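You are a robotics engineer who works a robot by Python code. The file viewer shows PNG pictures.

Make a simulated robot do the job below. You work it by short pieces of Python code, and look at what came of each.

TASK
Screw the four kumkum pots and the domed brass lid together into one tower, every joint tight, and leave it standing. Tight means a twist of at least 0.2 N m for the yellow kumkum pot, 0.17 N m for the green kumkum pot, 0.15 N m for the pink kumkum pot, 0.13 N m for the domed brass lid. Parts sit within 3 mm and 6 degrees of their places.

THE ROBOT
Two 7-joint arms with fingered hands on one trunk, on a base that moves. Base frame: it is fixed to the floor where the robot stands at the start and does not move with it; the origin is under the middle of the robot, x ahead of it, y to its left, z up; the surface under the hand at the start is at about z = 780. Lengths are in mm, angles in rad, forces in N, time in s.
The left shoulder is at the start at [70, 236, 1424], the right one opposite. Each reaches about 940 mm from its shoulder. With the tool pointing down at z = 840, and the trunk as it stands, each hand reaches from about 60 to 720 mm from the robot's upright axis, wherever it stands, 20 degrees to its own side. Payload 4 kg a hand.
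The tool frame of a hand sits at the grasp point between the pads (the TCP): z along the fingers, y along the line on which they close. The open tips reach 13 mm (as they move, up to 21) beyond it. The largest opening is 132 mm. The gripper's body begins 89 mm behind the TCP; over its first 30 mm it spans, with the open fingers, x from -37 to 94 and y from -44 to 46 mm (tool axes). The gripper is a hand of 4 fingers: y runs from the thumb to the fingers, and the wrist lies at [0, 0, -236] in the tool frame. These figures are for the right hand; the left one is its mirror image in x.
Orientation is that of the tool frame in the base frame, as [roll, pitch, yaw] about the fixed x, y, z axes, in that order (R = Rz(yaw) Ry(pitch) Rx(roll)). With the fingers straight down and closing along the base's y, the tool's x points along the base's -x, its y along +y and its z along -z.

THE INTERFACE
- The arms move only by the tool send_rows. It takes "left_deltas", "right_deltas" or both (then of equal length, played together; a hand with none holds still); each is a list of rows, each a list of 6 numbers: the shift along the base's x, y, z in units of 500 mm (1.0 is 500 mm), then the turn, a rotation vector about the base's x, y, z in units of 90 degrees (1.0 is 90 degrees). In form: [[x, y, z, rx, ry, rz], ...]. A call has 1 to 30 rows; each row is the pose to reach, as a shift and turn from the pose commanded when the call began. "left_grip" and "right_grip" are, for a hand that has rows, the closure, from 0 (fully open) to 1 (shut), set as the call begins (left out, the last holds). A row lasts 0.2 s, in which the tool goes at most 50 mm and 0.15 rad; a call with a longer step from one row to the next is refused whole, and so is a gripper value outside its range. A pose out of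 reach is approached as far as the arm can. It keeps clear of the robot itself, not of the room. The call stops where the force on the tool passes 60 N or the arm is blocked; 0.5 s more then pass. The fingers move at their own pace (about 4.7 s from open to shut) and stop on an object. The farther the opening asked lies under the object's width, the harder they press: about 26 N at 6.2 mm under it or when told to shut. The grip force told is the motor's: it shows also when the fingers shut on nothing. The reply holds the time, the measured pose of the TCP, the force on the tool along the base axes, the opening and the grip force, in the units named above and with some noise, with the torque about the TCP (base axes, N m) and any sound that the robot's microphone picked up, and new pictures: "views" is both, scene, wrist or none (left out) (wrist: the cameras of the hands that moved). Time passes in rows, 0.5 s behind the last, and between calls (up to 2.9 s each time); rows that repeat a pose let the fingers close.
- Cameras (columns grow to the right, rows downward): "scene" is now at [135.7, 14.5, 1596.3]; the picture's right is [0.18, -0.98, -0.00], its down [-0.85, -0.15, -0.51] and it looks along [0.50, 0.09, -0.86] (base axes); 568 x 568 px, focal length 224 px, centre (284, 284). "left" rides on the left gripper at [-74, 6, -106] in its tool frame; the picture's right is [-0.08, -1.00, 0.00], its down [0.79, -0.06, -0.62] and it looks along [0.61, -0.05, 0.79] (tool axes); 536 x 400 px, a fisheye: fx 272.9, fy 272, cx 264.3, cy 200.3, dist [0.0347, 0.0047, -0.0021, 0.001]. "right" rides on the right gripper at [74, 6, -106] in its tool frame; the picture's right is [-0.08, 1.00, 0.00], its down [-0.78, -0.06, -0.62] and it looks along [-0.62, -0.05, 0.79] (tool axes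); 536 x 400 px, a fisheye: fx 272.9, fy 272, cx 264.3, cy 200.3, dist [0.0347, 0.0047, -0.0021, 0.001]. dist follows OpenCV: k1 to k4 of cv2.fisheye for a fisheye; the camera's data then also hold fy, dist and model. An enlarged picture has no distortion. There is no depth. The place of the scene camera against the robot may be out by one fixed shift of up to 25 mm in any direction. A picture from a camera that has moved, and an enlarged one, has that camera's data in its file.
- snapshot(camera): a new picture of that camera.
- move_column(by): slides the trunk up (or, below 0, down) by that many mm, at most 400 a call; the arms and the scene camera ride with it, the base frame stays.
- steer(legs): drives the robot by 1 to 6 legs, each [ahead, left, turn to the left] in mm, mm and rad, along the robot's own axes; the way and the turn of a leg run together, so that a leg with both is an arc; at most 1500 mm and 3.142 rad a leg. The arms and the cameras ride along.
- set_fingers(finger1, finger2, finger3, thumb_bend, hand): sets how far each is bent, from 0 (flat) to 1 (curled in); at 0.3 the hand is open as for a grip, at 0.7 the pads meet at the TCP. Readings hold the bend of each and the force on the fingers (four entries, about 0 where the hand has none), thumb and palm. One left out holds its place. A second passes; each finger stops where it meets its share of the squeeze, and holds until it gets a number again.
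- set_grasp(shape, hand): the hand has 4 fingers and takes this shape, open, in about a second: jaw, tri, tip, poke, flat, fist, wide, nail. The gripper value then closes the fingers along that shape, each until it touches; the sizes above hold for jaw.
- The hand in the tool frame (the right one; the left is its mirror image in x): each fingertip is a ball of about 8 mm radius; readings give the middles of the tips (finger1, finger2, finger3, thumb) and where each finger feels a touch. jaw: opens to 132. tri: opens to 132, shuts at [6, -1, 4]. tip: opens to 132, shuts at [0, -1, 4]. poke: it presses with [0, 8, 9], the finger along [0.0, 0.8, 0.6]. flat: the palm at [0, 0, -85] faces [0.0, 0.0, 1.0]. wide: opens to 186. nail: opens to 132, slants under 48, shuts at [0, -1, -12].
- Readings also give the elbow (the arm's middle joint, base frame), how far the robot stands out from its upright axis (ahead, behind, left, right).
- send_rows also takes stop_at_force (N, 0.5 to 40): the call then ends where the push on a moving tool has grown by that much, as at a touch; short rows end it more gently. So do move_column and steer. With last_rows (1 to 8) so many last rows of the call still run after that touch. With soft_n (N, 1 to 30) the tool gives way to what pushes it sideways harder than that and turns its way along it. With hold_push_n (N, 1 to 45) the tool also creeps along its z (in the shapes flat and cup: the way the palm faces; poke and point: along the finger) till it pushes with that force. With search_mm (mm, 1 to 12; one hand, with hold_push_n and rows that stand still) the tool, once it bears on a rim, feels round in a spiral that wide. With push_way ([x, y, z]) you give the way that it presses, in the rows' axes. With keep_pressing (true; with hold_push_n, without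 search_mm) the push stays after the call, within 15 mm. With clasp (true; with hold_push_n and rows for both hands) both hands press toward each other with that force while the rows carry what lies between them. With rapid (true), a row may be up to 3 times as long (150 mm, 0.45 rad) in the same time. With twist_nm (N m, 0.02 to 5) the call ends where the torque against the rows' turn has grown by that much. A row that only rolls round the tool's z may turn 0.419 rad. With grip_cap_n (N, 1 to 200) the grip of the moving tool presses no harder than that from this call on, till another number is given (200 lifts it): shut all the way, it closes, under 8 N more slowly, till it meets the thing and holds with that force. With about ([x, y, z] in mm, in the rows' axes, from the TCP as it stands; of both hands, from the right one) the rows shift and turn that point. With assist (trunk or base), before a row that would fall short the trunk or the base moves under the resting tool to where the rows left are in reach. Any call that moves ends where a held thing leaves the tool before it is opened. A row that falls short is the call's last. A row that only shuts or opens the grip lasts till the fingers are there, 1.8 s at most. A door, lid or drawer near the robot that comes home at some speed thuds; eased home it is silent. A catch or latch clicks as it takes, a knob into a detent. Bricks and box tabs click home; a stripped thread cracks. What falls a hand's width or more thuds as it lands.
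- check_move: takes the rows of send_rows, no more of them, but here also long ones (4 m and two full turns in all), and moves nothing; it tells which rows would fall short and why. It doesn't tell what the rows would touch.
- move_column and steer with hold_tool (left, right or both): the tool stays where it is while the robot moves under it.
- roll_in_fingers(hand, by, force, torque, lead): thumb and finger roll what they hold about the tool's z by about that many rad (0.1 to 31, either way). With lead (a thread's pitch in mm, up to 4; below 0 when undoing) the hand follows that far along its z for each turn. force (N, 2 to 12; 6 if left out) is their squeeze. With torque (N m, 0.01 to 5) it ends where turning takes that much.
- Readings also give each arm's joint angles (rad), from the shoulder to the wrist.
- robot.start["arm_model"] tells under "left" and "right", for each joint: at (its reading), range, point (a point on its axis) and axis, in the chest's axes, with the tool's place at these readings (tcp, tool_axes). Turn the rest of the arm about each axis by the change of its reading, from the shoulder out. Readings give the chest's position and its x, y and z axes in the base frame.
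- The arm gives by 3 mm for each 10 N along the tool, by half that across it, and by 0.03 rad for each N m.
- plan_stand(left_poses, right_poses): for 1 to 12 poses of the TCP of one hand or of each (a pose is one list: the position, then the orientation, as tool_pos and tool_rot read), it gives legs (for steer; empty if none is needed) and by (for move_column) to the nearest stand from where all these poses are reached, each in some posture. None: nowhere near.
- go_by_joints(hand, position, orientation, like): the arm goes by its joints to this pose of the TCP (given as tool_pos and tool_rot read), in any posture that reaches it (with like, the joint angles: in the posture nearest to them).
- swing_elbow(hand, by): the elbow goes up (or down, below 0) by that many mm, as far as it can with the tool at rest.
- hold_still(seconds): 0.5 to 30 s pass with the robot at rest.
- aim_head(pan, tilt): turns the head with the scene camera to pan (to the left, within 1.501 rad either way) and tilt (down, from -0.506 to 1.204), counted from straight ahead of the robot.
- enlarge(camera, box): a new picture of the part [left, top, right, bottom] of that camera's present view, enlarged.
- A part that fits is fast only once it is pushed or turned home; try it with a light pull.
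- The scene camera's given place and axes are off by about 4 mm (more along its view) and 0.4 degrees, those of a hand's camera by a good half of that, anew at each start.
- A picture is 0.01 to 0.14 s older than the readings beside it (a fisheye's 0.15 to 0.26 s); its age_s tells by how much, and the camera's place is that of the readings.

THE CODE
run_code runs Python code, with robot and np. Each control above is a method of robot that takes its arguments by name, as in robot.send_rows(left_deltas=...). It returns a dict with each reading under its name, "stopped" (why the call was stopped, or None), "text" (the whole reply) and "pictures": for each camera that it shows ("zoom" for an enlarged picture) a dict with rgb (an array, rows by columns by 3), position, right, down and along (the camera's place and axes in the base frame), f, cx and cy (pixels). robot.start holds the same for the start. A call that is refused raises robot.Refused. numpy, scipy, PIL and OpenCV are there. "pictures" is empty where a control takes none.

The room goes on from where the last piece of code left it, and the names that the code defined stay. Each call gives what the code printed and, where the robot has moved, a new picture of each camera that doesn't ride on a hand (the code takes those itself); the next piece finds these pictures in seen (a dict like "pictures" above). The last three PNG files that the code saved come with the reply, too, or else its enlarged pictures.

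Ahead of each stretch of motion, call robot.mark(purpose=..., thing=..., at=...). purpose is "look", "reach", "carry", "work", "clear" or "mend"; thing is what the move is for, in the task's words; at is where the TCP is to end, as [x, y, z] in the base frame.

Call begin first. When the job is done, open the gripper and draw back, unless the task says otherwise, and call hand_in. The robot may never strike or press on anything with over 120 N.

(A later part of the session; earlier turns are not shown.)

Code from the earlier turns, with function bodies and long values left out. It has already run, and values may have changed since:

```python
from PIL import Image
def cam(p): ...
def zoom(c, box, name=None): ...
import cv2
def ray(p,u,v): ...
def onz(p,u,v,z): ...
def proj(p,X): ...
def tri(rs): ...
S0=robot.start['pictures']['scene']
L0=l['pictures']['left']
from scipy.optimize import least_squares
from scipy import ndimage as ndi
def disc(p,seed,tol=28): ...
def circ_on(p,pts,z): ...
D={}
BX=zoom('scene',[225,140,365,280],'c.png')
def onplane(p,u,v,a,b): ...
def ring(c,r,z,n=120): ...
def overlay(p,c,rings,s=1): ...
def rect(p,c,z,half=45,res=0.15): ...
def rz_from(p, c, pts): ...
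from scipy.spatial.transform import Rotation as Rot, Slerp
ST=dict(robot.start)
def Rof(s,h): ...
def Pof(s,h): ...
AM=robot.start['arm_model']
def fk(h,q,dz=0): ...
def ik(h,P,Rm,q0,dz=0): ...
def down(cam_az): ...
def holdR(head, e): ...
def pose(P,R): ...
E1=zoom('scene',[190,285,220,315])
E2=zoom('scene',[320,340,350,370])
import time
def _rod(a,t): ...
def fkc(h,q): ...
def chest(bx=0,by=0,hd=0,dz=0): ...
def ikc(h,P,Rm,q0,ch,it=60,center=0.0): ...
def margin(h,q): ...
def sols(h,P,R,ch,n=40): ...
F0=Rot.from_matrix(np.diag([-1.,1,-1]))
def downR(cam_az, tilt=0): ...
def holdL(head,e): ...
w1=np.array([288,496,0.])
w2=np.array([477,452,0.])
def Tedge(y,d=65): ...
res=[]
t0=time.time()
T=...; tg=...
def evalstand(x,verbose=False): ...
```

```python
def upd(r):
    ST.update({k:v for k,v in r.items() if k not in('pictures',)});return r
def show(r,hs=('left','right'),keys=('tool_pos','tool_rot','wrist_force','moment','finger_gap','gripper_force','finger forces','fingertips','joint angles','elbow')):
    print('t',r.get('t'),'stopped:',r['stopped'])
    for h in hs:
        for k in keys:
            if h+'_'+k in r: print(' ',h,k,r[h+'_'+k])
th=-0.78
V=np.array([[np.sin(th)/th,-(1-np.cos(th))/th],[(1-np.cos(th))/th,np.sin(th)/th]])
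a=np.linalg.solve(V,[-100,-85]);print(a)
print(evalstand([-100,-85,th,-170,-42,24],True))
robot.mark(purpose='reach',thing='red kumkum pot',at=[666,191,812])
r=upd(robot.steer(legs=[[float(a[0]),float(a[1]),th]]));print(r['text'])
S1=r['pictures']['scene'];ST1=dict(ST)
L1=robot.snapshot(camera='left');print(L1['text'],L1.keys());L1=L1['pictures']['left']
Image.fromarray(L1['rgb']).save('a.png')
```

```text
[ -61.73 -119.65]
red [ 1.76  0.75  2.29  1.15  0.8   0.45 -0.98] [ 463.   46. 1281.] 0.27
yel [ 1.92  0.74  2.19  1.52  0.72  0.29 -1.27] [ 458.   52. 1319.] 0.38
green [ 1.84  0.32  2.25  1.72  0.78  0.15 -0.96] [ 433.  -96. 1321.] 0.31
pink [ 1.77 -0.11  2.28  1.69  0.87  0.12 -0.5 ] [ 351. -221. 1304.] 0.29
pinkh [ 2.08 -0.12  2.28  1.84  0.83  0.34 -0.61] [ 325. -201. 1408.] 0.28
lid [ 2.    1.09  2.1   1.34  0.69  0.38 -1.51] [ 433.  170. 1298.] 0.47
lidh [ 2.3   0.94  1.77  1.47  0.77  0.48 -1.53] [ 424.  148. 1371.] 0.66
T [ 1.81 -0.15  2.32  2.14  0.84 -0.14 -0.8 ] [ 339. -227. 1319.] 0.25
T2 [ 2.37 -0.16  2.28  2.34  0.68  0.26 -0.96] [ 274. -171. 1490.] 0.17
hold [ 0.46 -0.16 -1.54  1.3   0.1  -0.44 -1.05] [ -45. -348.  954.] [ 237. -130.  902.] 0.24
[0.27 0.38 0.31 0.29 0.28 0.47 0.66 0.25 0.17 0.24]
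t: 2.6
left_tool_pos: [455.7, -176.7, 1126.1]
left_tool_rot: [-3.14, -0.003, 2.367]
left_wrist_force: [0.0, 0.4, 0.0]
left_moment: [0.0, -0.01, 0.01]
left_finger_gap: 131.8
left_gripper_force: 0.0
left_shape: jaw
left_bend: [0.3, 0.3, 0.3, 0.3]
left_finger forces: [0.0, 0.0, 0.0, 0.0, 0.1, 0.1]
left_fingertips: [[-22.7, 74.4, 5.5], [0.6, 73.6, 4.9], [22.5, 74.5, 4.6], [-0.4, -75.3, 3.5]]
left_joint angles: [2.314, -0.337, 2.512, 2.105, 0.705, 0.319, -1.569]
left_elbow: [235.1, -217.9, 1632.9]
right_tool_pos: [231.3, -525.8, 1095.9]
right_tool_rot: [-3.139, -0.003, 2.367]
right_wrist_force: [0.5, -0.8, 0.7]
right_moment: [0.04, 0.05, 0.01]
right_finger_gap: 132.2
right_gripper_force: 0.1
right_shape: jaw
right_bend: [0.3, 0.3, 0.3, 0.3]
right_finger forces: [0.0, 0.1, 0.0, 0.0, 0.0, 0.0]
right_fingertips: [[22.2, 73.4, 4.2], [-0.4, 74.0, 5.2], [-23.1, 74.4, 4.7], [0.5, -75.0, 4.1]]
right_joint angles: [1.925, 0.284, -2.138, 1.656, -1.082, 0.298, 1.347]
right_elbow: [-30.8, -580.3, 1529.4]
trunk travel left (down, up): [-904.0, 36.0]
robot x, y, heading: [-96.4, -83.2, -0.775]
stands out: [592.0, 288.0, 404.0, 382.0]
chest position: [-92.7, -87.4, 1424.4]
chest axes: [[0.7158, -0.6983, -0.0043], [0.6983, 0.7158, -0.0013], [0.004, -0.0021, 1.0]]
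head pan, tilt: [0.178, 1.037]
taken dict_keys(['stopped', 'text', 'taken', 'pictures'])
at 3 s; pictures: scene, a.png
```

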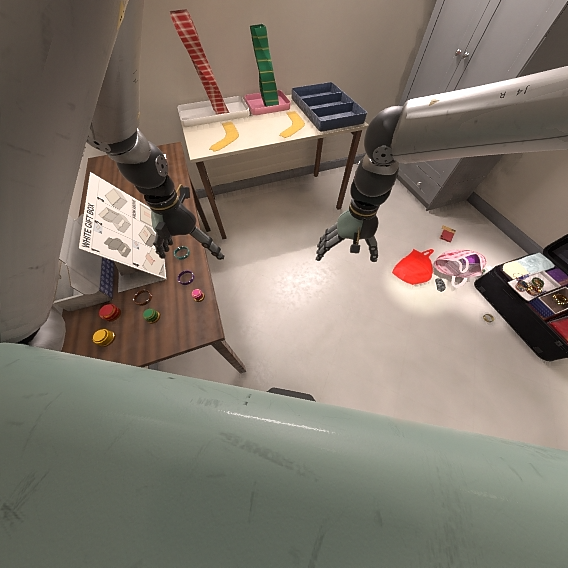

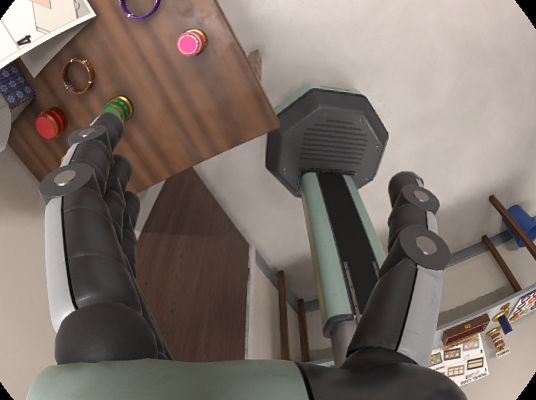

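```python
POS=dict(r=np.array([668,191,820.]),y=np.array([580,234,820.]),g=np.array([569,65,820.]),p=np.array([550,-116,820.]),l=np.array([533,373,816.]))
RD=dict(r=23.6,y=20.05,g=16.45,p=12.9)
def zoom_at(c,full,X,half_mm=42,name=None):
    o=np.array(full['position']);d=X-o;d/=np.linalg.norm(d);a=np.cross(d,[.3,.2,1]);a/=np.linalg.norm(a);b=np.cross(d,a)
    t=np.linspace(0,2*np.pi,24);q=proj(full,X+half_mm*(np.outer(np.cos(t),a)+np.outer(np.sin(t),b)))
    H,W=full['rgb'].shape[:2]
    box=[max(0,q[:,0].min()),max(0,q[:,1].min()),min(W,q[:,0].max()),min(H,q[:,1].max())]
    return zoom(c,box,name)
OBS=[]  # (camera, part, picture, contour)
for k,v in D.items():
    for c,a in zip(('scene','left','right'),v):
        if a: OBS.append((c,k,a[0],a[1]))
def observe(c,full,k,tol=24,add=True):
    p=zoom_at(c,full,POS[k]);u,v=proj(p,POS[k])[0].round().astype(int)
    ct=disc(p,(u,v),tol);cc,sd=circ_on(p,ct[::3],POS[k][2]);print(c,k,cc,round(sd,2))
    if add and sd<0.3: OBS.append((c,k,p,ct))
    return p
def tile(ps,name,n=2,s=500):
    ims=[cv2.resize(p['rgb'] if isinstance(p,dict) else p,(s,s),interpolation=cv2.INTER_AREA) for p in ps]
    while len(ims)%n: ims.append(ims[0]*0)
    Image.fromarray(np.vstack([np.hstack(ims[i:i+n]) for i in range(0,len(ims),n)])).save(name)
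ps=[observe('scene',S1,k) for k in 'rygp']+[observe('left',L1,k) for k in 'rp']
tile(ps,'a.png',3,400)
BX1=zoom('scene',[40,160,220,340],'b.png')
BX2=zoom('left',[0,40,110,170],'c.png')
print(cam(S1),cam(L1))
```

```text
scene r [666.04 192.93  23.39] 0.21
scene y [578.88 235.25  19.96] 0.12
scene g [566.65  66.41  16.36] 0.1
scene p [ 549.12 -116.24   12.79] 0.1
left r [671.9  192.21  23.54] 0.16
left p [ 553.83 -116.78   12.97] 0.06
{'position': array([  10.6, -168.2, 1596.2]), 'right': array([-0.56, -0.83,  0.  ]), 'down': array([-0.71,  0.48, -0.51]), 'along': array([ 0.42, -0.28, -0.86]), 'f': 224.4, 'cx': 284.0, 'cy': 284.0, 'age_s': 0.038} {'position': array([ 511.7, -224.1, 1230.4]), 'right': array([-0.64, -0.77,  0.  ]), 'down': array([-0.6 ,  0.5 ,  0.62]), 'along': array([-0.48,  0.4 , -0.79]), 'f': 272.9, 'cx': 264.3, 'cy': 200.3, 'fy': 272.0, 'dist': array([ 0.03,  0.  , -0.  ,  0.  ]), 'model': 'fisheye', 'age_s': 0.195}
at 3 s; pictures: a.png, b.png, c.png
```

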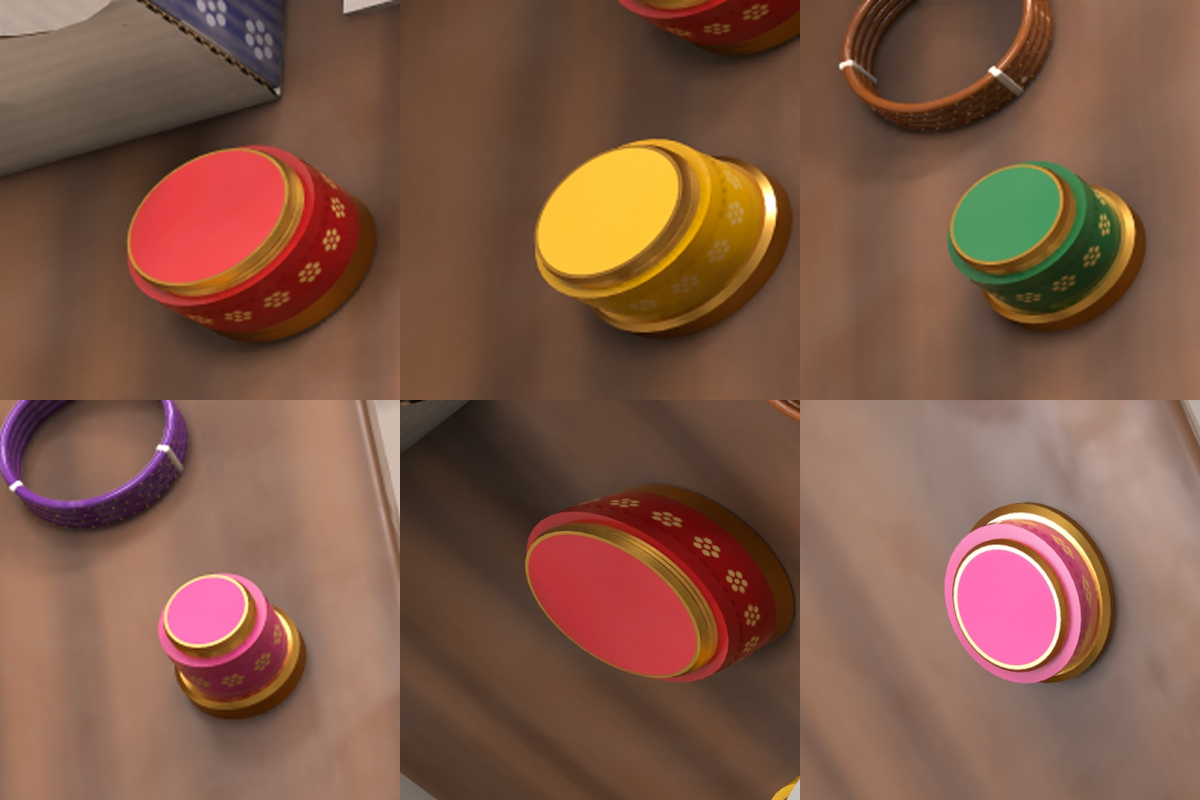

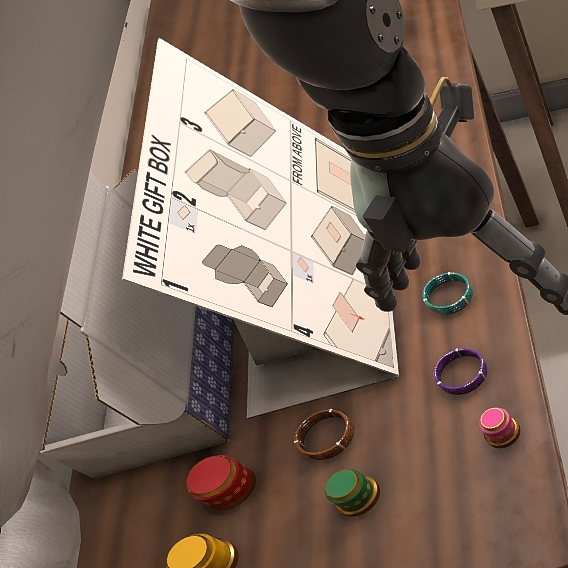

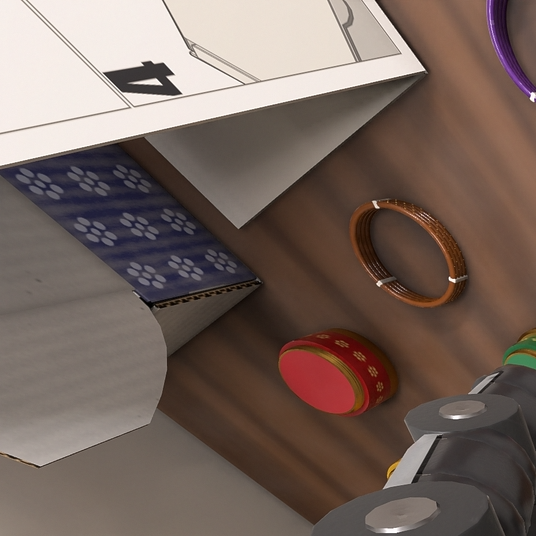

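```python
def sh(p,d): q=dict(p);q['position']=np.array(p['position'])+d;return q
BXs=sh(BX,[1,7,0]);BX1s=sh(BX1,[2,0,0]);BX2s=sh(BX2,[-3,0,0])
print('flap upper',tri([ray(BXs,160,385),ray(BX1s,100,400),ray(BX2s,40,466)]))
print('flap lower',tri([ray(BXs,165,425),ray(BX1s,143,424),ray(BX2s,150,424)]))
print('lid top',tri([ray(BXs,191,310),ray(BX1s,83,330)]))
print('top flap',tri([ray(BXs,190,252),ray(BX1s,60,312)]))
print('box corner',tri([ray(BXs,197,474),ray(BX1s,228,441),ray(BX2s,262,282)]))
print('hinge',tri([ray(BXs,194,431),ray(BX1s,186,412),ray(BX2s,152,305)]))
print('sign top',tri([ray(BXs,262,290),ray(BX1s,122,280)]))
```

```text
flap upper (array([685.95, 193.71, 975.67]), [2.219145138928416, 1.4196180359923325, 0.869021650449755])
flap lower (array([684.79, 192.  , 922.66]), [2.0604847297225564, 1.7506861691385323, 0.7260204646942384])
lid top (array([762.77, 180.65, 997.84]), [1.3368079210152786, 1.336807921015113])
top flap (array([819.3 , 197.98, 999.64]), [13.916128004323093, 13.91612800432326])
box corner (array([738.29, 179.44, 780.71]), [1.8757895822587782, 1.7075480706128132, 0.41558299025530554])
hinge (array([738.88, 179.44, 856.23]), [0.9614760132007224, 1.2620386948206055, 0.8102579102070044])
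sign top (array([ 750.82,  112.71, 1043.12]), [0.7953410897868446, 0.7953410897867993])
at 3 s; pictures: none, as the robot has not moved
```

```python
def ease(n,ramp=3):
    v=np.minimum(1,np.minimum((np.arange(n)+1)/(ramp+0.0),(n-np.arange(n))/(ramp+0.0)));return np.cumsum(v)/v.sum()
def downT(az,tilt=0): return Rot.from_euler('z',az,degrees=True)*Rot.from_euler('y',tilt,degrees=True)*F0
def rows_from(h,poses):
    P0=Pof(ST,h);R0_=Rof(ST,h);rows=[];prev=np.zeros(3)
    for P,R in poses:
        rv=(R*R0_.inv()).as_rotvec();n=np.linalg.norm(rv)
        if n>1e-6:
            c=[rv,rv-2*np.pi*rv/n,rv+2*np.pi*rv/n];rv=min(c,key=lambda a:np.linalg.norm(a-prev))
        prev=rv;rows.append([*map(float,(np.array(P)-P0)/500),*map(float,rv/(np.pi/2))])
    return rows
def steps(h,poses):
    ps=[(Pof(ST,h),Rof(ST,h))]+list(poses)
    return max(np.linalg.norm(b[0]-a[0]) for a,b in zip(ps,ps[1:])),max((b[1]*a[1].inv()).magnitude() for a,b in zip(ps,ps[1:]))
def azL(): x=-Rof(ST,'left').apply([1,0,0]);return float(np.degrees(np.arctan2(x[1],x[0])))
def gripv(mm): return float(1-mm/132)
robot.mark(purpose='reach',thing='red kumkum pot',at=[662,191,814])
r=upd(robot.move_column(by=-170));show(r,keys=('tool_pos','tool_rot','joint angles'))
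Rg_=downT(185,28);zt=Rg_.apply([0,0,1]);print(zt)
G=np.array([668,192,802.5])-12.8*zt;H=G-85*zt
P0=Pof(ST,'left');a0=azL()
poses=[(P0+(H-P0)*s,downT(a0+(185-a0)*s,28*s)) for s in ease(30,2)]
print(steps('left',poses));rows=rows_from('left',poses)
c=robot.check_move(left_deltas=rows);print(c['text'])
```

```text
t 5.3 stopped: None
  left tool_pos [454.3, -175.7, 958.3]
  left tool_rot [-3.141, -0.001, 2.367]
  left joint angles [2.316, -0.337, 2.51, 2.103, 0.707, 0.321, -1.569]
  right tool_pos [230.5, -526.4, 926.9]
  right tool_rot [-3.14, -0.001, 2.367]
  right joint angles [1.925, 0.284, -2.136, 1.653, -1.084, 0.3, 1.346]
[ 0.47  0.04 -0.88]
(np.float64(14.02012050525618), 0.13907314530378959)
every row is in reach
left fingertips at the last pose, as now bent (base frame): [[609.0, 112.0, 873.0], [630.0, 114.0, 883.0], [650.0, 115.0, 894.0], [616.0, 263.0, 884.0]]
at 5 s; pictures: scene
```

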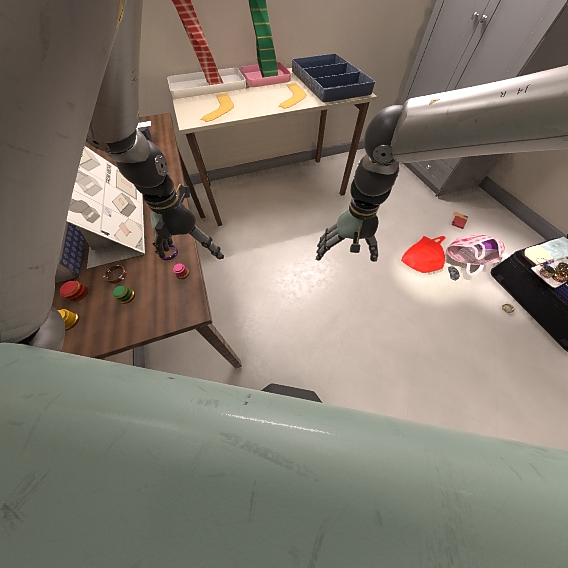

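```python
def snap(c): return robot.snapshot(camera=c)['pictures'][c]
L2=snap('left');p2=observe('left',L2,'p')
r=upd(robot.send_rows(left_deltas=rows,left_grip=gripv(88)));show(r,('left',))
L3=snap('left');Image.fromarray(L3['rgb']).save('a.png')
print(H,cam(L3))
ps=[p2,observe('left',L3,'r')]
tile(ps,'b.png')
```

```text
left p [ 552.84 -119.45   13.01] 0.06
t 12.3 stopped: None
  left tool_pos [621.3, 187.6, 886.3]
  left tool_rot [-3.14, -0.487, 0.091]
  left wrist_force [-0.1, -0.3, 0.0]
  left moment [0.01, 0.0, 0.03]
  left finger_gap 88.2
  left gripper_force 0.1
  left finger forces [0.1, 0.0, 0.1, 0.0, 0.0, 0.0]
  left fingertips [[-22.5, 52.2, 5.0], [-0.2, 52.2, 5.5], [22.9, 51.3, 4.4], [0.1, -53.8, 3.9]]
  left joint angles [2.431, 0.707, 2.197, 1.958, 0.332, -0.243, 1.401]
  left elbow [414.0, 89.9, 1427.8]
[622.26 188.   888.85] {'position': array([506.8, 170.3, 944.7]), 'right': array([-0.16,  0.99, -0.04]), 'down': array([0.4 , 0.1 , 0.91]), 'along': array([ 0.9 ,  0.13, -0.41]), 'f': 272.9, 'cx': 264.3, 'cy': 200.3, 'fy': 272.0, 'dist': array([ 0.03,  0.  , -0.  ,  0.  ]), 'model': 'fisheye', 'age_s': 0.169}
left r [663.8  188.47  23.55] 0.16
at 12 s; pictures: scene, a.png, b.png
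```

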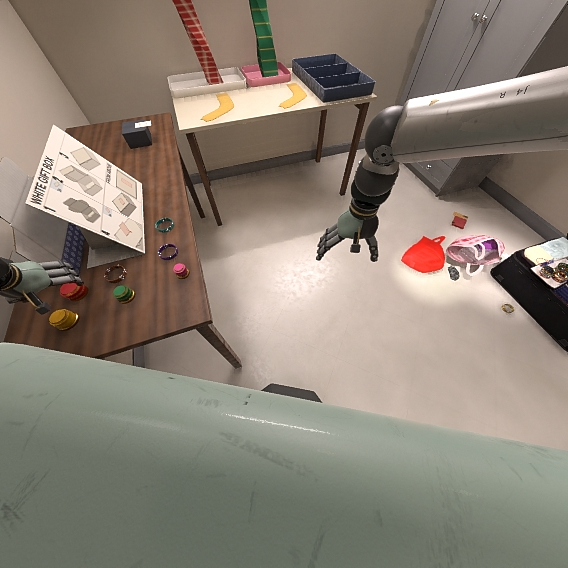

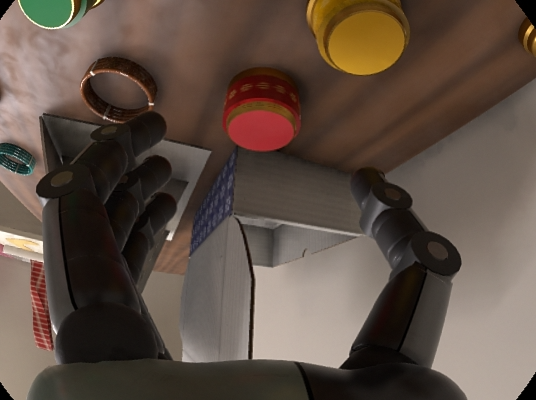

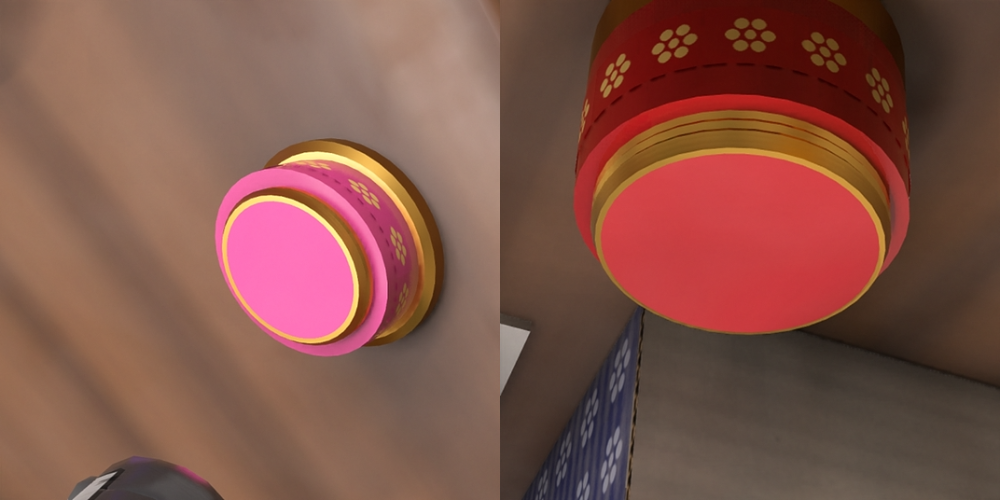

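```python
S3=seen['scene']
ps=[observe('left',L3,'y',18)]+[observe('scene',S3,k) for k in 'ygp']
tile(ps,'b.png')
CAL={c:np.zeros(6) for c in('scene','left','right')}
def axes(p):
    A=np.array([p['right'],p['down'],p['along']],float).T;U,_,Vt=np.linalg.svd(A);return U@Vt
def corr(p,c,extra=None):
    k=CAL[c] if extra is None else extra
    A=axes(p);q=dict(p);q['position']=np.array(p['position'])+A@k[:3];B=A@Rot.from_rotvec(k[3:]).as_matrix()
    q['right'],q['down'],q['along']=B.T;return q
def onz_v(p,pts,z):
    d=np.outer((pts[:,0]-p['cx'])/p['f'],p['right'])+np.outer((pts[:,1]-p['cy'])/p['f'],p['down'])+p['along']
    o=np.array(p['position']);return o+d*((z-o[2])/d[:,2])[:,None]
def BA(extra_res=None,verbose=True):
    keys=sorted({o[1] for o in OBS});views=sorted({(o[0],*np.round(o[2]['position'],1)) for o in OBS})
    cs=('scene','left','right')
    x0=np.r_[np.concatenate([CAL[c] for c in cs]),np.concatenate([POS[k] for k in keys]),[RD[k] for k in 'rygp'],np.zeros(6*len(views))]
    nk=len(keys)
    def f(x):
        cal={c:x[6*i:6*i+6] for i,c in enumerate(cs)};pos={k:x[18+3*i:21+3*i] for i,k in enumerate(keys)};rd=dict(zip('rygp',x[18+3*nk:22+3*nk]));vn=x[22+3*nk:].reshape(-1,6)
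        out=[cal['scene']/[10,10,10,.007,.007,.007],cal['left']/[2.5,2.5,3,.005,.005,.005],cal['right']/[2.5,2.5,3,.005,.005,.005],(vn/[.6,.6,.6,.0015,.0015,.0015]).ravel()]
        for c,k,p,ct in OBS:
            q=corr(p,c,cal[c]+vn[views.index((c,*np.round(p['position'],1)))]);pts=ct[np.linspace(0,len(ct)-1,25).astype(int)[:-1]]
            P=onz_v(q,pts,pos[k][2]);out.append((np.linalg.norm(P[:,:2]-pos[k][:2],axis=1)-rd[k[0]])/(0.9 if c=='scene' else 0.4))
        if extra_res: out.append(extra_res(cal,pos))
        return np.concatenate(out)
    s=least_squares(f,x0,x_scale='jac');x=s.x;sd=np.sqrt(np.diag(np.linalg.inv(s.jac.T@s.jac)))
    for i,c in enumerate(cs):
        CAL[c]=x[6*i:6*i+6]
        if verbose: print(c,CAL[c]*[1,1,1,1e3,1e3,1e3],'+-',sd[6*i:6*i+6]*[1,1,1,1e3,1e3,1e3])
    for i,k in enumerate(keys):
        POS[k]=x[18+3*i:21+3*i]
        if verbose: print(k,POS[k],'+-',sd[18+3*i:21+3*i])
    RD.update(zip('rygp',x[18+3*nk:22+3*nk]))
    if verbose: print(RD,'cost',s.cost);print(x[22+3*nk:].reshape(-1,6)*[1,1,1,1e3,1e3,1e3])
BA()
```

```text
left y [577.85 234.1   13.33] 4.96
scene y [577.83 237.91  14.88] 4.66
scene g [568.82  66.69  16.46] 0.11
scene p [ 551.32 -116.23   12.87] 0.11
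scene [ 0.22  6.1   8.22  7.14 -4.82  3.56] +- [1.82 2.97 2.11 3.32 2.16 1.84]
left [ 0.4   2.94  1.93 -3.07  1.66  2.54] +- [0.67 1.71 1.34 2.98 1.69 1.89]
right [ 0.12  0.71  1.24 -1.93  1.04 -3.07] +- [1.22 1.62 1.99 3.89 2.89 2.21]
g [567.06  64.19 821.93] +- [0.85 0.54 2.21]
p [ 548.91 -116.72  822.58] +- [0.83 0.59 2.28]
r [666.18 189.79 822.36] +- [1.09 0.6  2.27]
y [579.73 231.71 821.67] +- [1.03 0.69 2.36]
{'r': np.float64(23.377840607908215), 'y': np.float64(19.916748642495268), 'g': np.float64(16.378520451425494), 'p': np.float64(12.841616237700354)} cost 22.51988596562836
[[-0.06 -0.45  0.37  0.58  0.03  0.18]
 [-1.05  0.71  0.1  -1.   -1.27 -1.23]
 [ 0.69 -0.28 -0.31  0.55  0.66 -0.13]
 [ 0.43  0.19 -0.08 -0.4   0.73  1.41]
 [ 0.01  0.04  0.05 -0.17  0.09 -0.28]
 [ 0.1  -0.03  0.01  0.32  0.45 -0.25]
 [ 0.21  0.12  0.04 -0.26  0.83  0.12]
 [-0.3  -0.07 -0.02  0.27 -1.5   0.3 ]]
at 12 s; pictures: b.png
```

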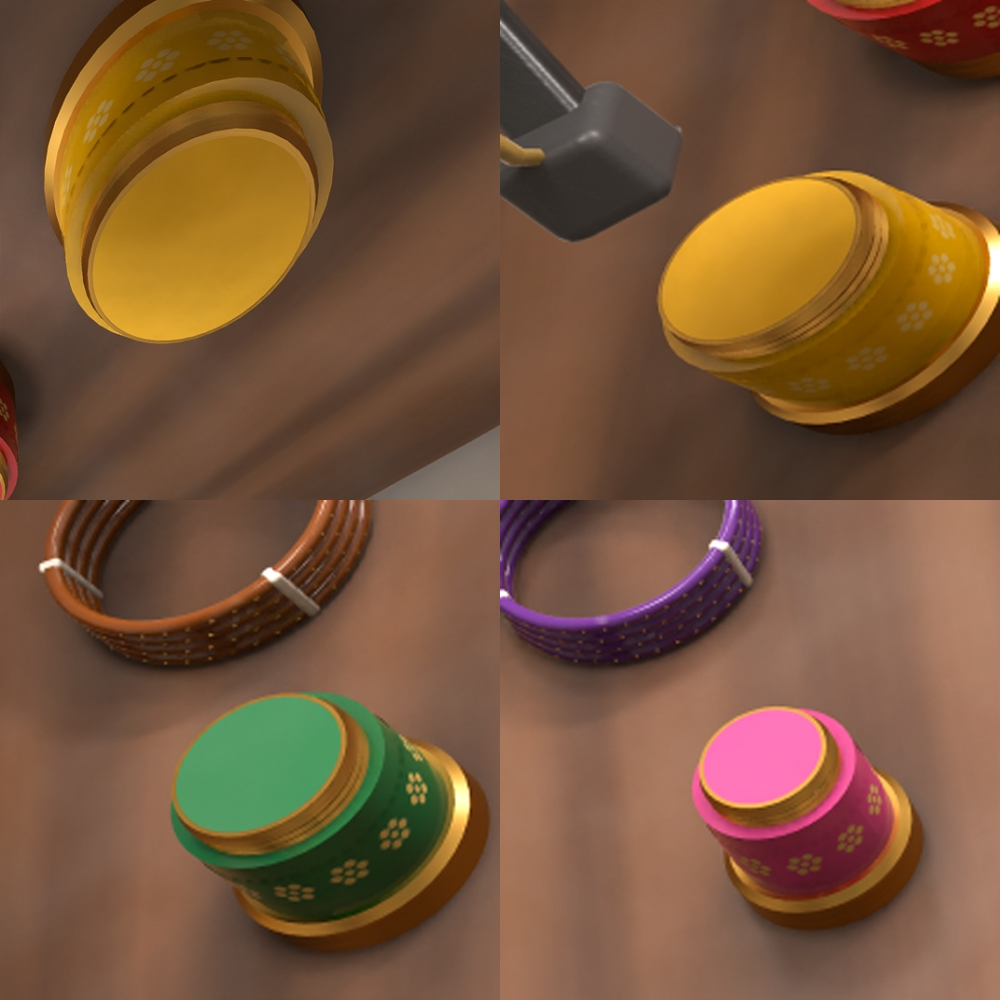

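```python
def line(h,P1,R1,n,ramp=3):
    P0=Pof(ST,h);sl=Slerp([0,1],Rot.concatenate([Rof(ST,h),R1]))
    return [(P0+(np.array(P1)-P0)*s,sl(min(s,1.0))) for s in ease(n,ramp)]
Z6_=[[0.]*6]
Rg_=downT(185,26);zt=Rg_.apply([0,0,1])
G=np.array([666.2,189.8,803.7])-Rg_.apply([0,-0.8,4.7])
robot.mark(purpose='reach',thing='red kumkum pot',at=G.tolist())
r=upd(robot.send_rows(left_deltas=rows_from('left',line('left',G,Rg_,7)),left_grip=gripv(78)));show(r,('left',));print(G)
r=upd(robot.send_rows(left_deltas=Z6_,left_grip=1.0,grip_cap_n=14));print(r['text'])
L4=snap('left');Image.fromarray(L4['rgb']).save('a.png')
zoom('scene',[20,240,120,340],'b.png');
```

```text
t 14.0 stopped: None
  left tool_pos [664.2, 187.1, 809.0]
  left tool_rot [3.139, -0.454, 0.082]
  left wrist_force [-0.2, -0.6, -0.3]
  left moment [0.0, 0.01, 0.0]
  left finger_gap 77.6
  left gripper_force 0.0
  left finger forces [0.0, 0.0, 0.1, 0.1, 0.1, 0.0]
  left fingertips [[-23.5, 46.9, 4.6], [0.6, 47.3, 5.4], [23.5, 47.1, 5.0], [0.0, -49.3, 4.4]]
  left joint angles [2.189, 0.874, 2.449, 1.676, 0.251, -0.176, 1.436]
  left elbow [441.9, 105.8, 1353.4]
[664.22 188.82 807.92]
t: 16.5
left_tool_pos: [663.9, 187.3, 809.4]
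left_tool_rot: [3.139, -0.456, 0.082]
left_wrist_force: [-0.2, -0.8, 0.9]
left_mean force: [-0.12, -0.05, 0.11]
left_moment: [-0.06, -0.01, 0.02]
left_finger_gap: 47.8
left_gripper_force: 14.2
left_shape: jaw
left_bend: [0.6, 0.55, 0.59, 0.53]
left_finger forces: [4.1, 3.6, 4.5, 0.0, 12.3, 0.0]
left_fingertips: [[-23.5, 23.7, 4.7], [0.4, 32.3, 4.3], [23.0, 26.8, 5.1], [-0.6, -37.8, 4.7]]
left_touch: [[-20.1, 19.8, 7.0], [0.3, 25.9, 5.3], [19.9, 22.3, 3.9], [0.0, -31.5, 3.9]]
left_joint angles: [2.19, 0.873, 2.447, 1.676, 0.253, -0.178, 1.436]
left_elbow: [443.2, 107.3, 1357.8]
right_tool_pos: [232.1, -526.4, 927.2]
right_tool_rot: [-3.139, -0.001, 2.367]
right_wrist_force: [-0.3, 0.3, -0.1]
right_mean force: [-0.12, 0.16, 0.07]
right_moment: [0.03, 0.03, -0.04]
right_finger_gap: 132.2
right_gripper_force: 0.1
right_shape: jaw
right_bend: [0.3, 0.3, 0.3, 0.3]
right_finger forces: [0.0, 0.0, 0.0, 0.0, 0.0, 0.1]
right_fingertips: [[22.2, 73.4, 4.2], [-0.4, 74.0, 5.2], [-23.1, 74.4, 4.7], [0.5, -75.0, 4.1]]
right_joint angles: [1.923, 0.286, -2.138, 1.651, -1.084, 0.3, 1.344]
right_elbow: [-29.2, -579.0, 1355.8]
left joints allow a turn about the tool's z of: [6.283, -1.92]
trunk travel left (down, up): [-734.0, 206.0]
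robot x, y, heading: [-96.5, -83.2, -0.775]
stands out: [592.0, 288.0, 769.0, 382.0]
chest position: [-93.7, -86.4, 1253.9]
chest axes: [[0.7159, -0.6982, -0.0033], [0.6982, 0.7159, -0.0018], [0.0036, -0.001, 1.0]]
head pan, tilt: [0.178, 1.037]
at 17 s; pictures: scene, a.png, b.png
```

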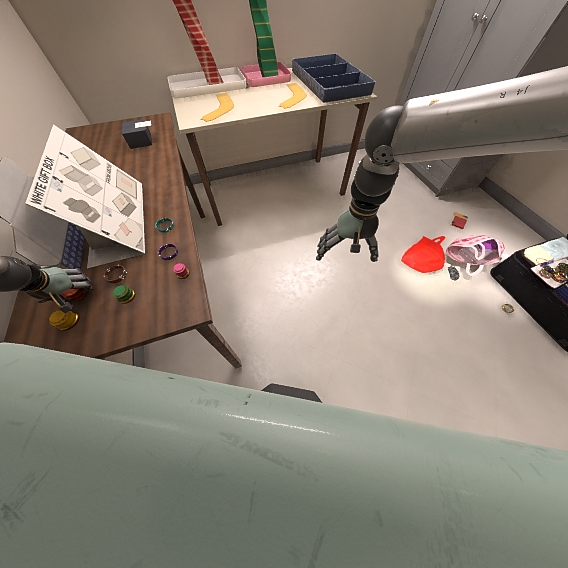

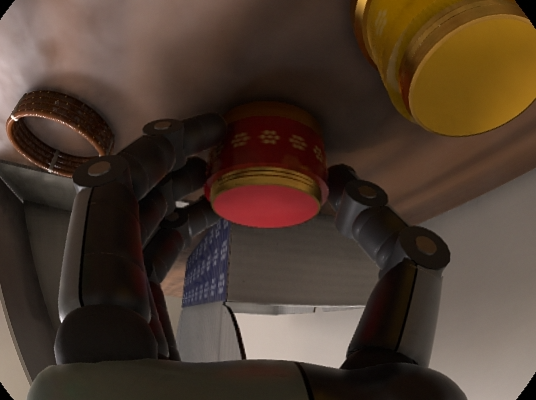

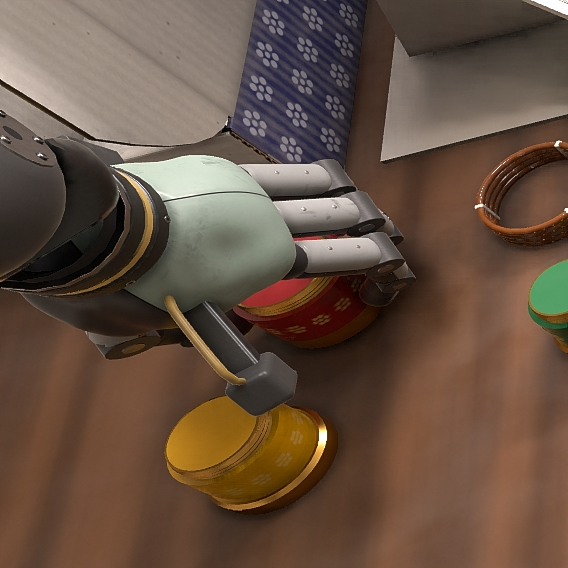

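```python
def toolcam(c,p,s):
    q=corr(p,c);R=Rof(s,c);P=Pof(s,c);o=dict(q)
    o['position']=R.inv().apply(q['position']-P)
    for k in('right','down','along'):o[k]=R.inv().apply(q[k])
    return o
TC=toolcam('left',L4,ST);print(cam(TC))
def onx(p,u,v,x): o,d=ray(p,u,v);return o+d*(x-o[0])/d[0]
for n,uv,x in [('th PIP',(422,247),-10),('th PIP out',(449,255),-10),('th DIP',(368,191),-9),('th DIP out',(388,197),-9),('f1 PIP',(99,168),-33),('f1 PIP out',(73,175),-33),('f1 DIP',(162,125),-32),('f1 base',(108,335),-23),('th base',(385,365),0),
   ('L3 th PIP',(436,248),-10),('L3 f1 PIP',(61,179),-33),('L0 th PIP',(426,247),-10),('L0 f1 PIP',(66,178),-33)]: print(n,onx(TC,*uv,x))
HR2=zoom('scene',[305,185,395,275],'a.png')
TS=corr(HR2,'scene');R=Rof(ST,'right');P=Pof(ST,'right')
im=HR2['rgb'].copy()
import itertools
V=np.array(list(itertools.product((-40,40),(-46,46),(-138,-85))),float);q=proj(TS,P+R.apply(V))
for i in range(8):
    for j in range(i):
        if (V[i]!=V[j]).sum()==1: cv2.line(im,tuple(q[i].astype(int).tolist()),tuple(q[j].astype(int).tolist()),(0,255,255),1)
for a in proj(TS,P+R.apply(np.array(ST['right_fingertips']))): cv2.circle(im,tuple(a.astype(int).tolist()),3,(255,0,0),-1)
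Image.fromarray(im).save('a.png')
def edge_ring(q,c,r,z,dr=1.0,n=90,arc=(0,360)):
    t=np.radians(np.linspace(*arc,n,endpoint=False));rs=np.arange(r-dr,r+dr,0.04)
    P=np.stack([c[0]+np.outer(np.cos(t),rs),c[1]+np.outer(np.sin(t),rs),np.full((n,len(rs)),z)],2)
    uv=proj(q,P.reshape(-1,3)).reshape(n,-1,2).astype(np.float32)
    v=cv2.remap(q['rgb'].astype(np.float32),uv[...,0],uv[...,1],cv2.INTER_LINEAR,borderMode=cv2.BORDER_REPLICATE)
    g=np.linalg.norm(ndi.gaussian_filter1d(v,3,axis=1,order=1),axis=2);i=g.argmax(1)
    return uv[np.arange(n),i].astype(float),g.max(1)
pr=observe('left',L4,'r',22,add=False);tile([pr,zoom('left',[190,90,350,250])],'b.png')
print(circ_on(corr(pr,'left'),disc(pr,tuple(proj(pr,POS['r'])[0].astype(int)),22),822.36), Pof(ST,'left')+Rof(ST,'left').apply([2.2,-2.8,4.6]))
```

```text
{'position': array([ -71.59,    2.9 , -105.59]), 'right': array([-0.08, -1.  , -0.  ]), 'down': array([ 0.78, -0.06, -0.62]), 'along': array([ 0.62, -0.05,  0.78]), 'f': 272.9, 'cx': 264.3, 'cy': 200.3, 'fy': 272.0, 'dist': array([ 0.03,  0.  , -0.  ,  0.  ]), 'model': 'fisheye', 'age_s': 0.185}
th PIP [-10.   -57.68 -48.84]
th PIP out [-10.   -68.25 -52.92]
th DIP [ -9.   -46.7  -15.52]
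th DIP out [ -9.   -55.24 -18.89]
f1 PIP [-33.    46.68 -46.15]
f1 PIP out [-33.    53.55 -50.11]
f1 DIP [-32.    37.82 -13.45]
f1 base [-23.   28.8 -87.9]
th base [  0.   -35.95 -85.01]
L3 th PIP [-10.   -63.88 -49.39]
L3 f1 PIP [-33.    56.57 -52.26]
L0 th PIP [-10.   -59.49 -48.85]
L0 f1 PIP [-33.    55.09 -51.69]
left r [665.67 190.54  17.26] 1.56
(array([673.8 , 192.4 ,  18.09]), 1.5979362929833407) [667.66 190.41 806.23]
at 17 s; pictures: a.png, b.png
```

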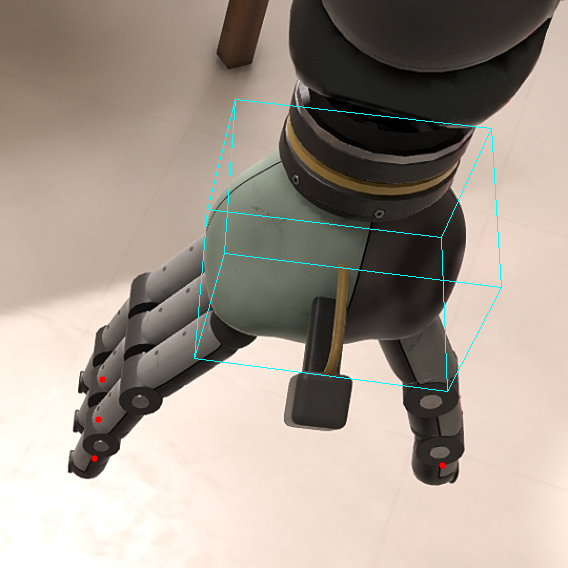

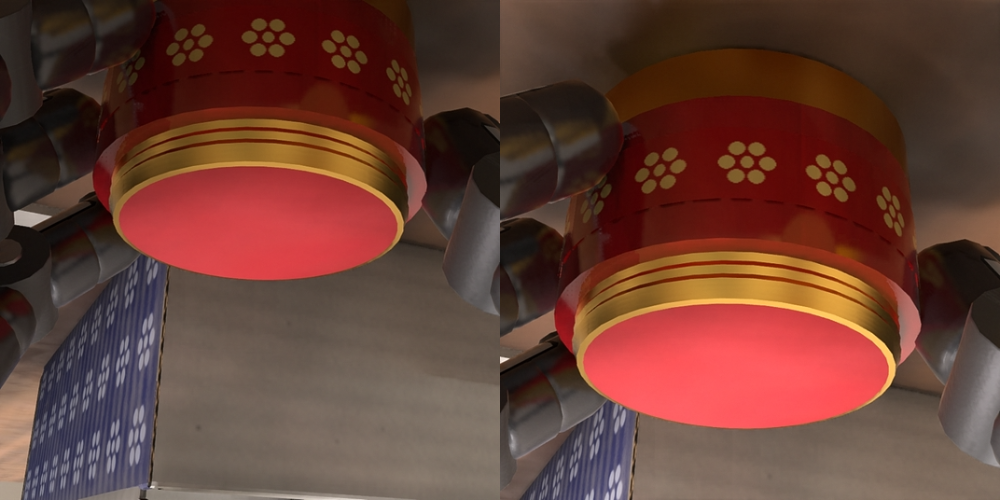

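```python
from scipy.interpolate import BSpline
def observe2(c,full,k,add=True,key=None,dr=1.0,arc=(0,360),half=42):
    p=zoom_at(c,corr(full,c),POS[k],half);q=corr(p,c);cen=POS[k][:2].copy();z=POS[k][2];r_=RD[k[0]]
    # coarse: search the centre for the strongest ring
    t=np.radians(np.linspace(*arc,60,endpoint=False));U=np.stack([np.cos(t),np.sin(t)],1);im=q['rgb'].astype(np.float32);best=None
    def samp(XY):
        uv=proj(q,np.c_[XY,np.full(len(XY),z)]).astype(np.float32)[None];return cv2.remap(im,uv[...,0],uv[...,1],cv2.INTER_LINEAR,borderMode=cv2.BORDER_REPLICATE)[0]
    for dx in np.arange(-5,5.1,.4):
        for dy in np.arange(-5,5.1,.4):
            c2=cen+[dx,dy];a=samp(c2+U*(r_-.6));s=np.sqrt(np.linalg.norm(a-samp(c2+U*(r_+.6)),axis=1)).mean()-np.sqrt(np.linalg.norm(a-samp(c2+U*(r_-2)),axis=1)).mean()
            if best is None or s>best[0]:best=(s,c2)
    ct,g=edge_ring(q,best[1],r_,z,0.8,arc=arc);cc,sd=circ_on(q,ct,z)
    ct,g=edge_ring(q,cc[:2],cc[2],z,0.5,arc=arc);cc,sd=circ_on(q,ct,z)
    ok=np.abs(np.linalg.norm(onz_v(q,ct,z)[:,:2]-cc[:2],axis=1)-cc[2])<0.3
    print(c,k,cc,round(sd,2),ok.mean().round(2))
    if add and ok.mean()>.6: OBS.append((c,key or k,p,ct[ok]))
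    im=p['rgb'].copy()
    for a in ct[ok]: cv2.circle(im,tuple(a.round().astype(int).tolist()),1,(0,255,255),-1)
    return im,cc,p,ct[ok]
o1=observe2('left',L4,'r',add=False);o2=observe2('left',L4,'y',arc=(150,400));o3=observe2('scene',seen['scene'],'y')
tile([o1[0],o2[0],o3[0]],'a.png',3,400)
BA()
Ec=zoom('scene',[150,290,230,370],'b.png')
print(onz(corr(E2,'scene'),290,331,780),onz(corr(L0,'left'),461,149,780),onz(corr(L1,'left'),280,128,780),onz(corr(E1,'scene'),200,236,780),onz(corr(L0,'left'),192,39,780))
def spline(ctrl,n,ramp=3):
    ctrl=np.array(ctrl,float);k=min(3,len(ctrl)-1);m=len(ctrl)
    kn=np.r_[[0]*k,np.linspace(0,1,m-k+1),[1]*k];C=BSpline(kn,ctrl,k)(np.linspace(0,1,400))
    s=np.r_[0,np.cumsum(np.linalg.norm(np.diff(C,axis=0),axis=1))];e=ease(n,ramp)*s[-1]
    return np.stack([np.interp(e,s,C[:,i]) for i in range(3)],1)
T=Tedge(-42,66);print(T)
P0=Pof(ST,'left');R0l=Rof(ST,'left');GR=P0.copy();RED0=(P0+R0l.apply([2.0,-2.8,4.6]))[:2]
P1=P0+np.r_[T-RED0,0]
pts=spline([P0,P0+[-8,0,30],P0+[-35,-10,72],P0+[-100,-110,72],P1+[10,10,65],P1+[0,0,30],P1+[0,0,5]],16,4)
poses=[(p,R0l) for p in pts];print(steps('left',poses));print(pts.round())
rows=rows_from('left',poses);print(robot.check_move(left_deltas=rows)['text'])
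```

```text
left r [667.72 191.89  24.01] 0.05 1.0
left y [580.6  234.39  20.3 ] 0.25 0.77
scene y [580.08 232.27  20.25] 0.14 0.94
scene [-0.68  4.62  7.81  5.66 -4.12  2.93] +- [1.76 2.75 2.05 3.12 2.06 1.74]
left [-0.1   2.54  1.6  -4.75  2.57  2.15] +- [0.57 1.66 1.31 2.62 1.59 1.84]
right [ 0.17  0.85  1.05 -2.13  1.91 -3.25] +- [1.15 1.61 1.94 3.88 2.66 2.19]
g [567.07  64.55 822.24] +- [0.71 0.46 2.11]
p [ 549.02 -116.38  822.91] +- [0.74 0.51 2.22]
r [665.93 190.01 822.83] +- [1.02 0.56 2.2 ]
y [579.6  232.06 822.15] +- [0.76 0.59 2.07]
{'r': np.float64(23.3678964068609), 'y': np.float64(19.9396990234105), 'g': np.float64(16.375592592233716), 'p': np.float64(12.836502726830085)} cost 27.637754920640905
[[ 0.39 -0.17  0.49  0.31  0.58  0.31]
 [-1.09  0.84  0.13 -1.19 -1.31 -1.35]
 [ 0.67 -0.3  -0.38  0.68  0.5  -0.28]
 [ 0.51  0.18 -0.09 -0.3   0.55  1.62]
 [-0.49 -0.4  -0.08  0.07 -0.08 -0.11]
 [ 0.01  0.05  0.04 -0.19  0.17 -0.29]
 [ 0.11 -0.01 -0.03  0.27  0.39 -0.42]
 [-0.03  0.02  0.06 -0.14  0.3  -0.16]
 [ 0.24  0.09 -0.02 -0.19  0.69  0.09]
 [-0.33 -0.08  0.02  0.31 -1.57  0.62]]
[ 342.52 -125.57  780.  ] [ 347.32 -116.66  780.  ] [ 341.06 -120.64  780.  ] [487.84 430.18 780.  ] [489.42 434.57 780.  ]
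[435.17 -42.  ]
(np.float64(30.775700077421558), 0.0)
[[662. 187. 817.]
 [656. 186. 831.]
 [646. 181. 851.]
 [627. 166. 869.]
 [608. 143. 878.]
 [590. 119. 880.]
 [571.  94. 881.]
 [551.  71. 880.]
 [530.  49. 879.]
 [508.  27. 877.]
 [486.   6. 874.]
 [464. -15. 868.]
 [443. -34. 856.]
 [434. -43. 837.]
 [432. -45. 822.]
 [432. -45. 814.]]
every row is in reach
left fingertips at the last pose, as now bent (base frame): [[415.0, -70.0, 800.0], [436.0, -76.0, 810.0], [456.0, -69.0, 820.0], [430.0, -6.0, 811.0]]
at 17 s; pictures: scene, a.png, b.png
```

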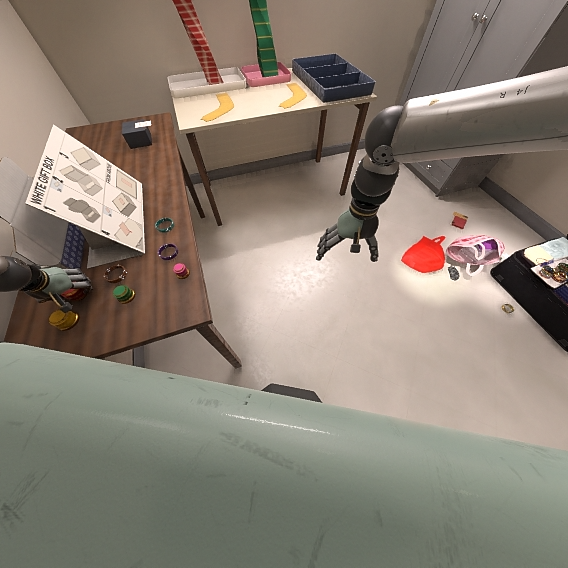

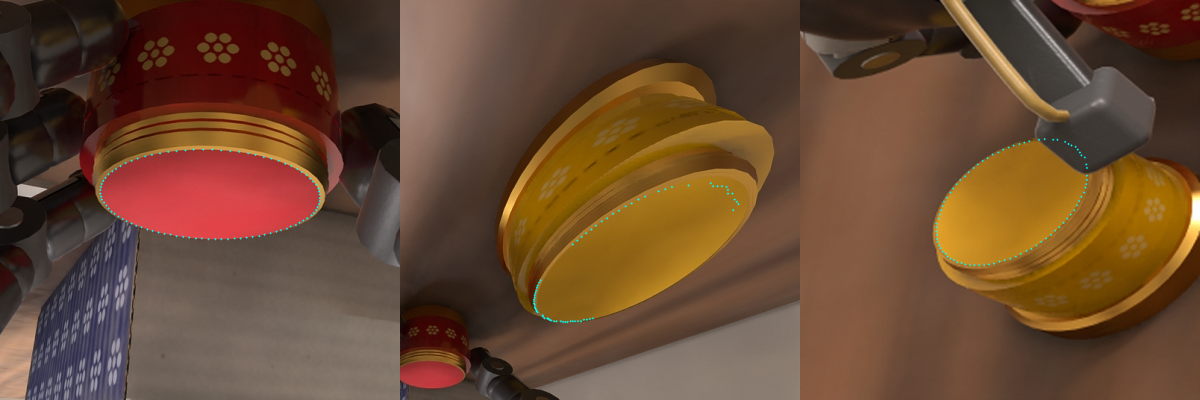

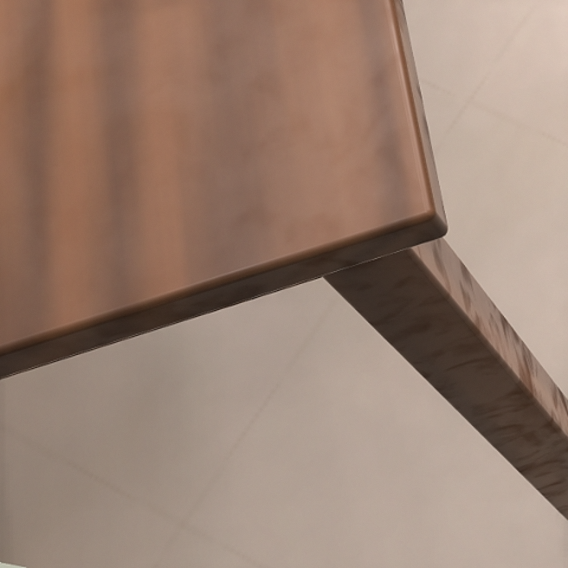

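```python
del OBS[-2:]
L4obs=(o1[2],o1[3],dict(ST))
T=np.array([432.,-42]);P1=P0+np.r_[T-RED0,0]
pts=spline([P0,P0+[-8,0,30],P0+[-35,-10,72],P0+[-100,-110,72],P1+[10,10,65],P1+[0,0,30],P1+[0,0,5]],15,4)
robot.mark(purpose='carry',thing='red kumkum pot',at=P1.tolist())
r=upd(robot.send_rows(left_deltas=rows_from('left',[(p,R0l) for p in pts])));show(r,('left',))
if r['stopped'] is None:
    r=upd(robot.send_rows(left_deltas=[[0,0,-d/500,0,0,0] for d in (2,3.5,4.7,5.7,6.7,7.7,8.7)],stop_at_force=2.5));show(r,('left',));print(r.get('left_touch'))
L5=snap('left');Image.fromarray(L5['rgb']).save('a.png')
```

```text
t 20.0 stopped: None
  left tool_pos [430.4, -43.2, 813.4]
  left tool_rot [3.136, -0.452, 0.086]
  left wrist_force [1.1, 0.7, -1.0]
  left moment [0.01, -0.01, 0.03]
  left finger_gap 47.6
  left gripper_force 14.0
  left finger forces [4.4, 4.0, 5.0, 0.0, 13.2, 0.0]
  left fingertips [[-23.5, 23.7, 4.7], [0.4, 32.3, 4.3], [23.6, 26.0, 5.6], [-0.6, -37.8, 4.7]]
  left joint angles [1.765, -0.408, 2.566, 2.382, 0.312, -0.763, 2.573]
  left elbow [264.9, -278.4, 1291.8]
t 22.0 stopped: stopped in row 7 (left hand): the force on the tool changed by as much as was asked; the commanded pose now lies on the row's line, as far along as the tool got
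  left tool_pos [429.1, -42.6, 808.7]
  left tool_rot [3.136, -0.452, 0.086]
  left wrist_force [0.2, -0.3, 1.3]
  left moment [-0.03, 0.02, 0.01]
  left finger_gap 47.6
  left gripper_force 13.3
  left finger forces [4.6, 3.9, 5.2, 0.1, 13.5, 0.0]
  left fingertips [[-23.5, 23.7, 4.7], [0.4, 32.3, 4.3], [23.6, 26.0, 5.6], [-0.6, -37.8, 4.7]]
  left joint angles [1.751, -0.408, 2.569, 2.374, 0.302, -0.768, 2.588]
  left elbow [265.8, -281.3, 1285.9]
[[-19.7, 18.8, 6.6], [0.0, 25.6, 4.9], [19.6, 21.7, 4.1], [0.1, -30.7, 4.5]]
at 22 s; pictures: scene, a.png
```

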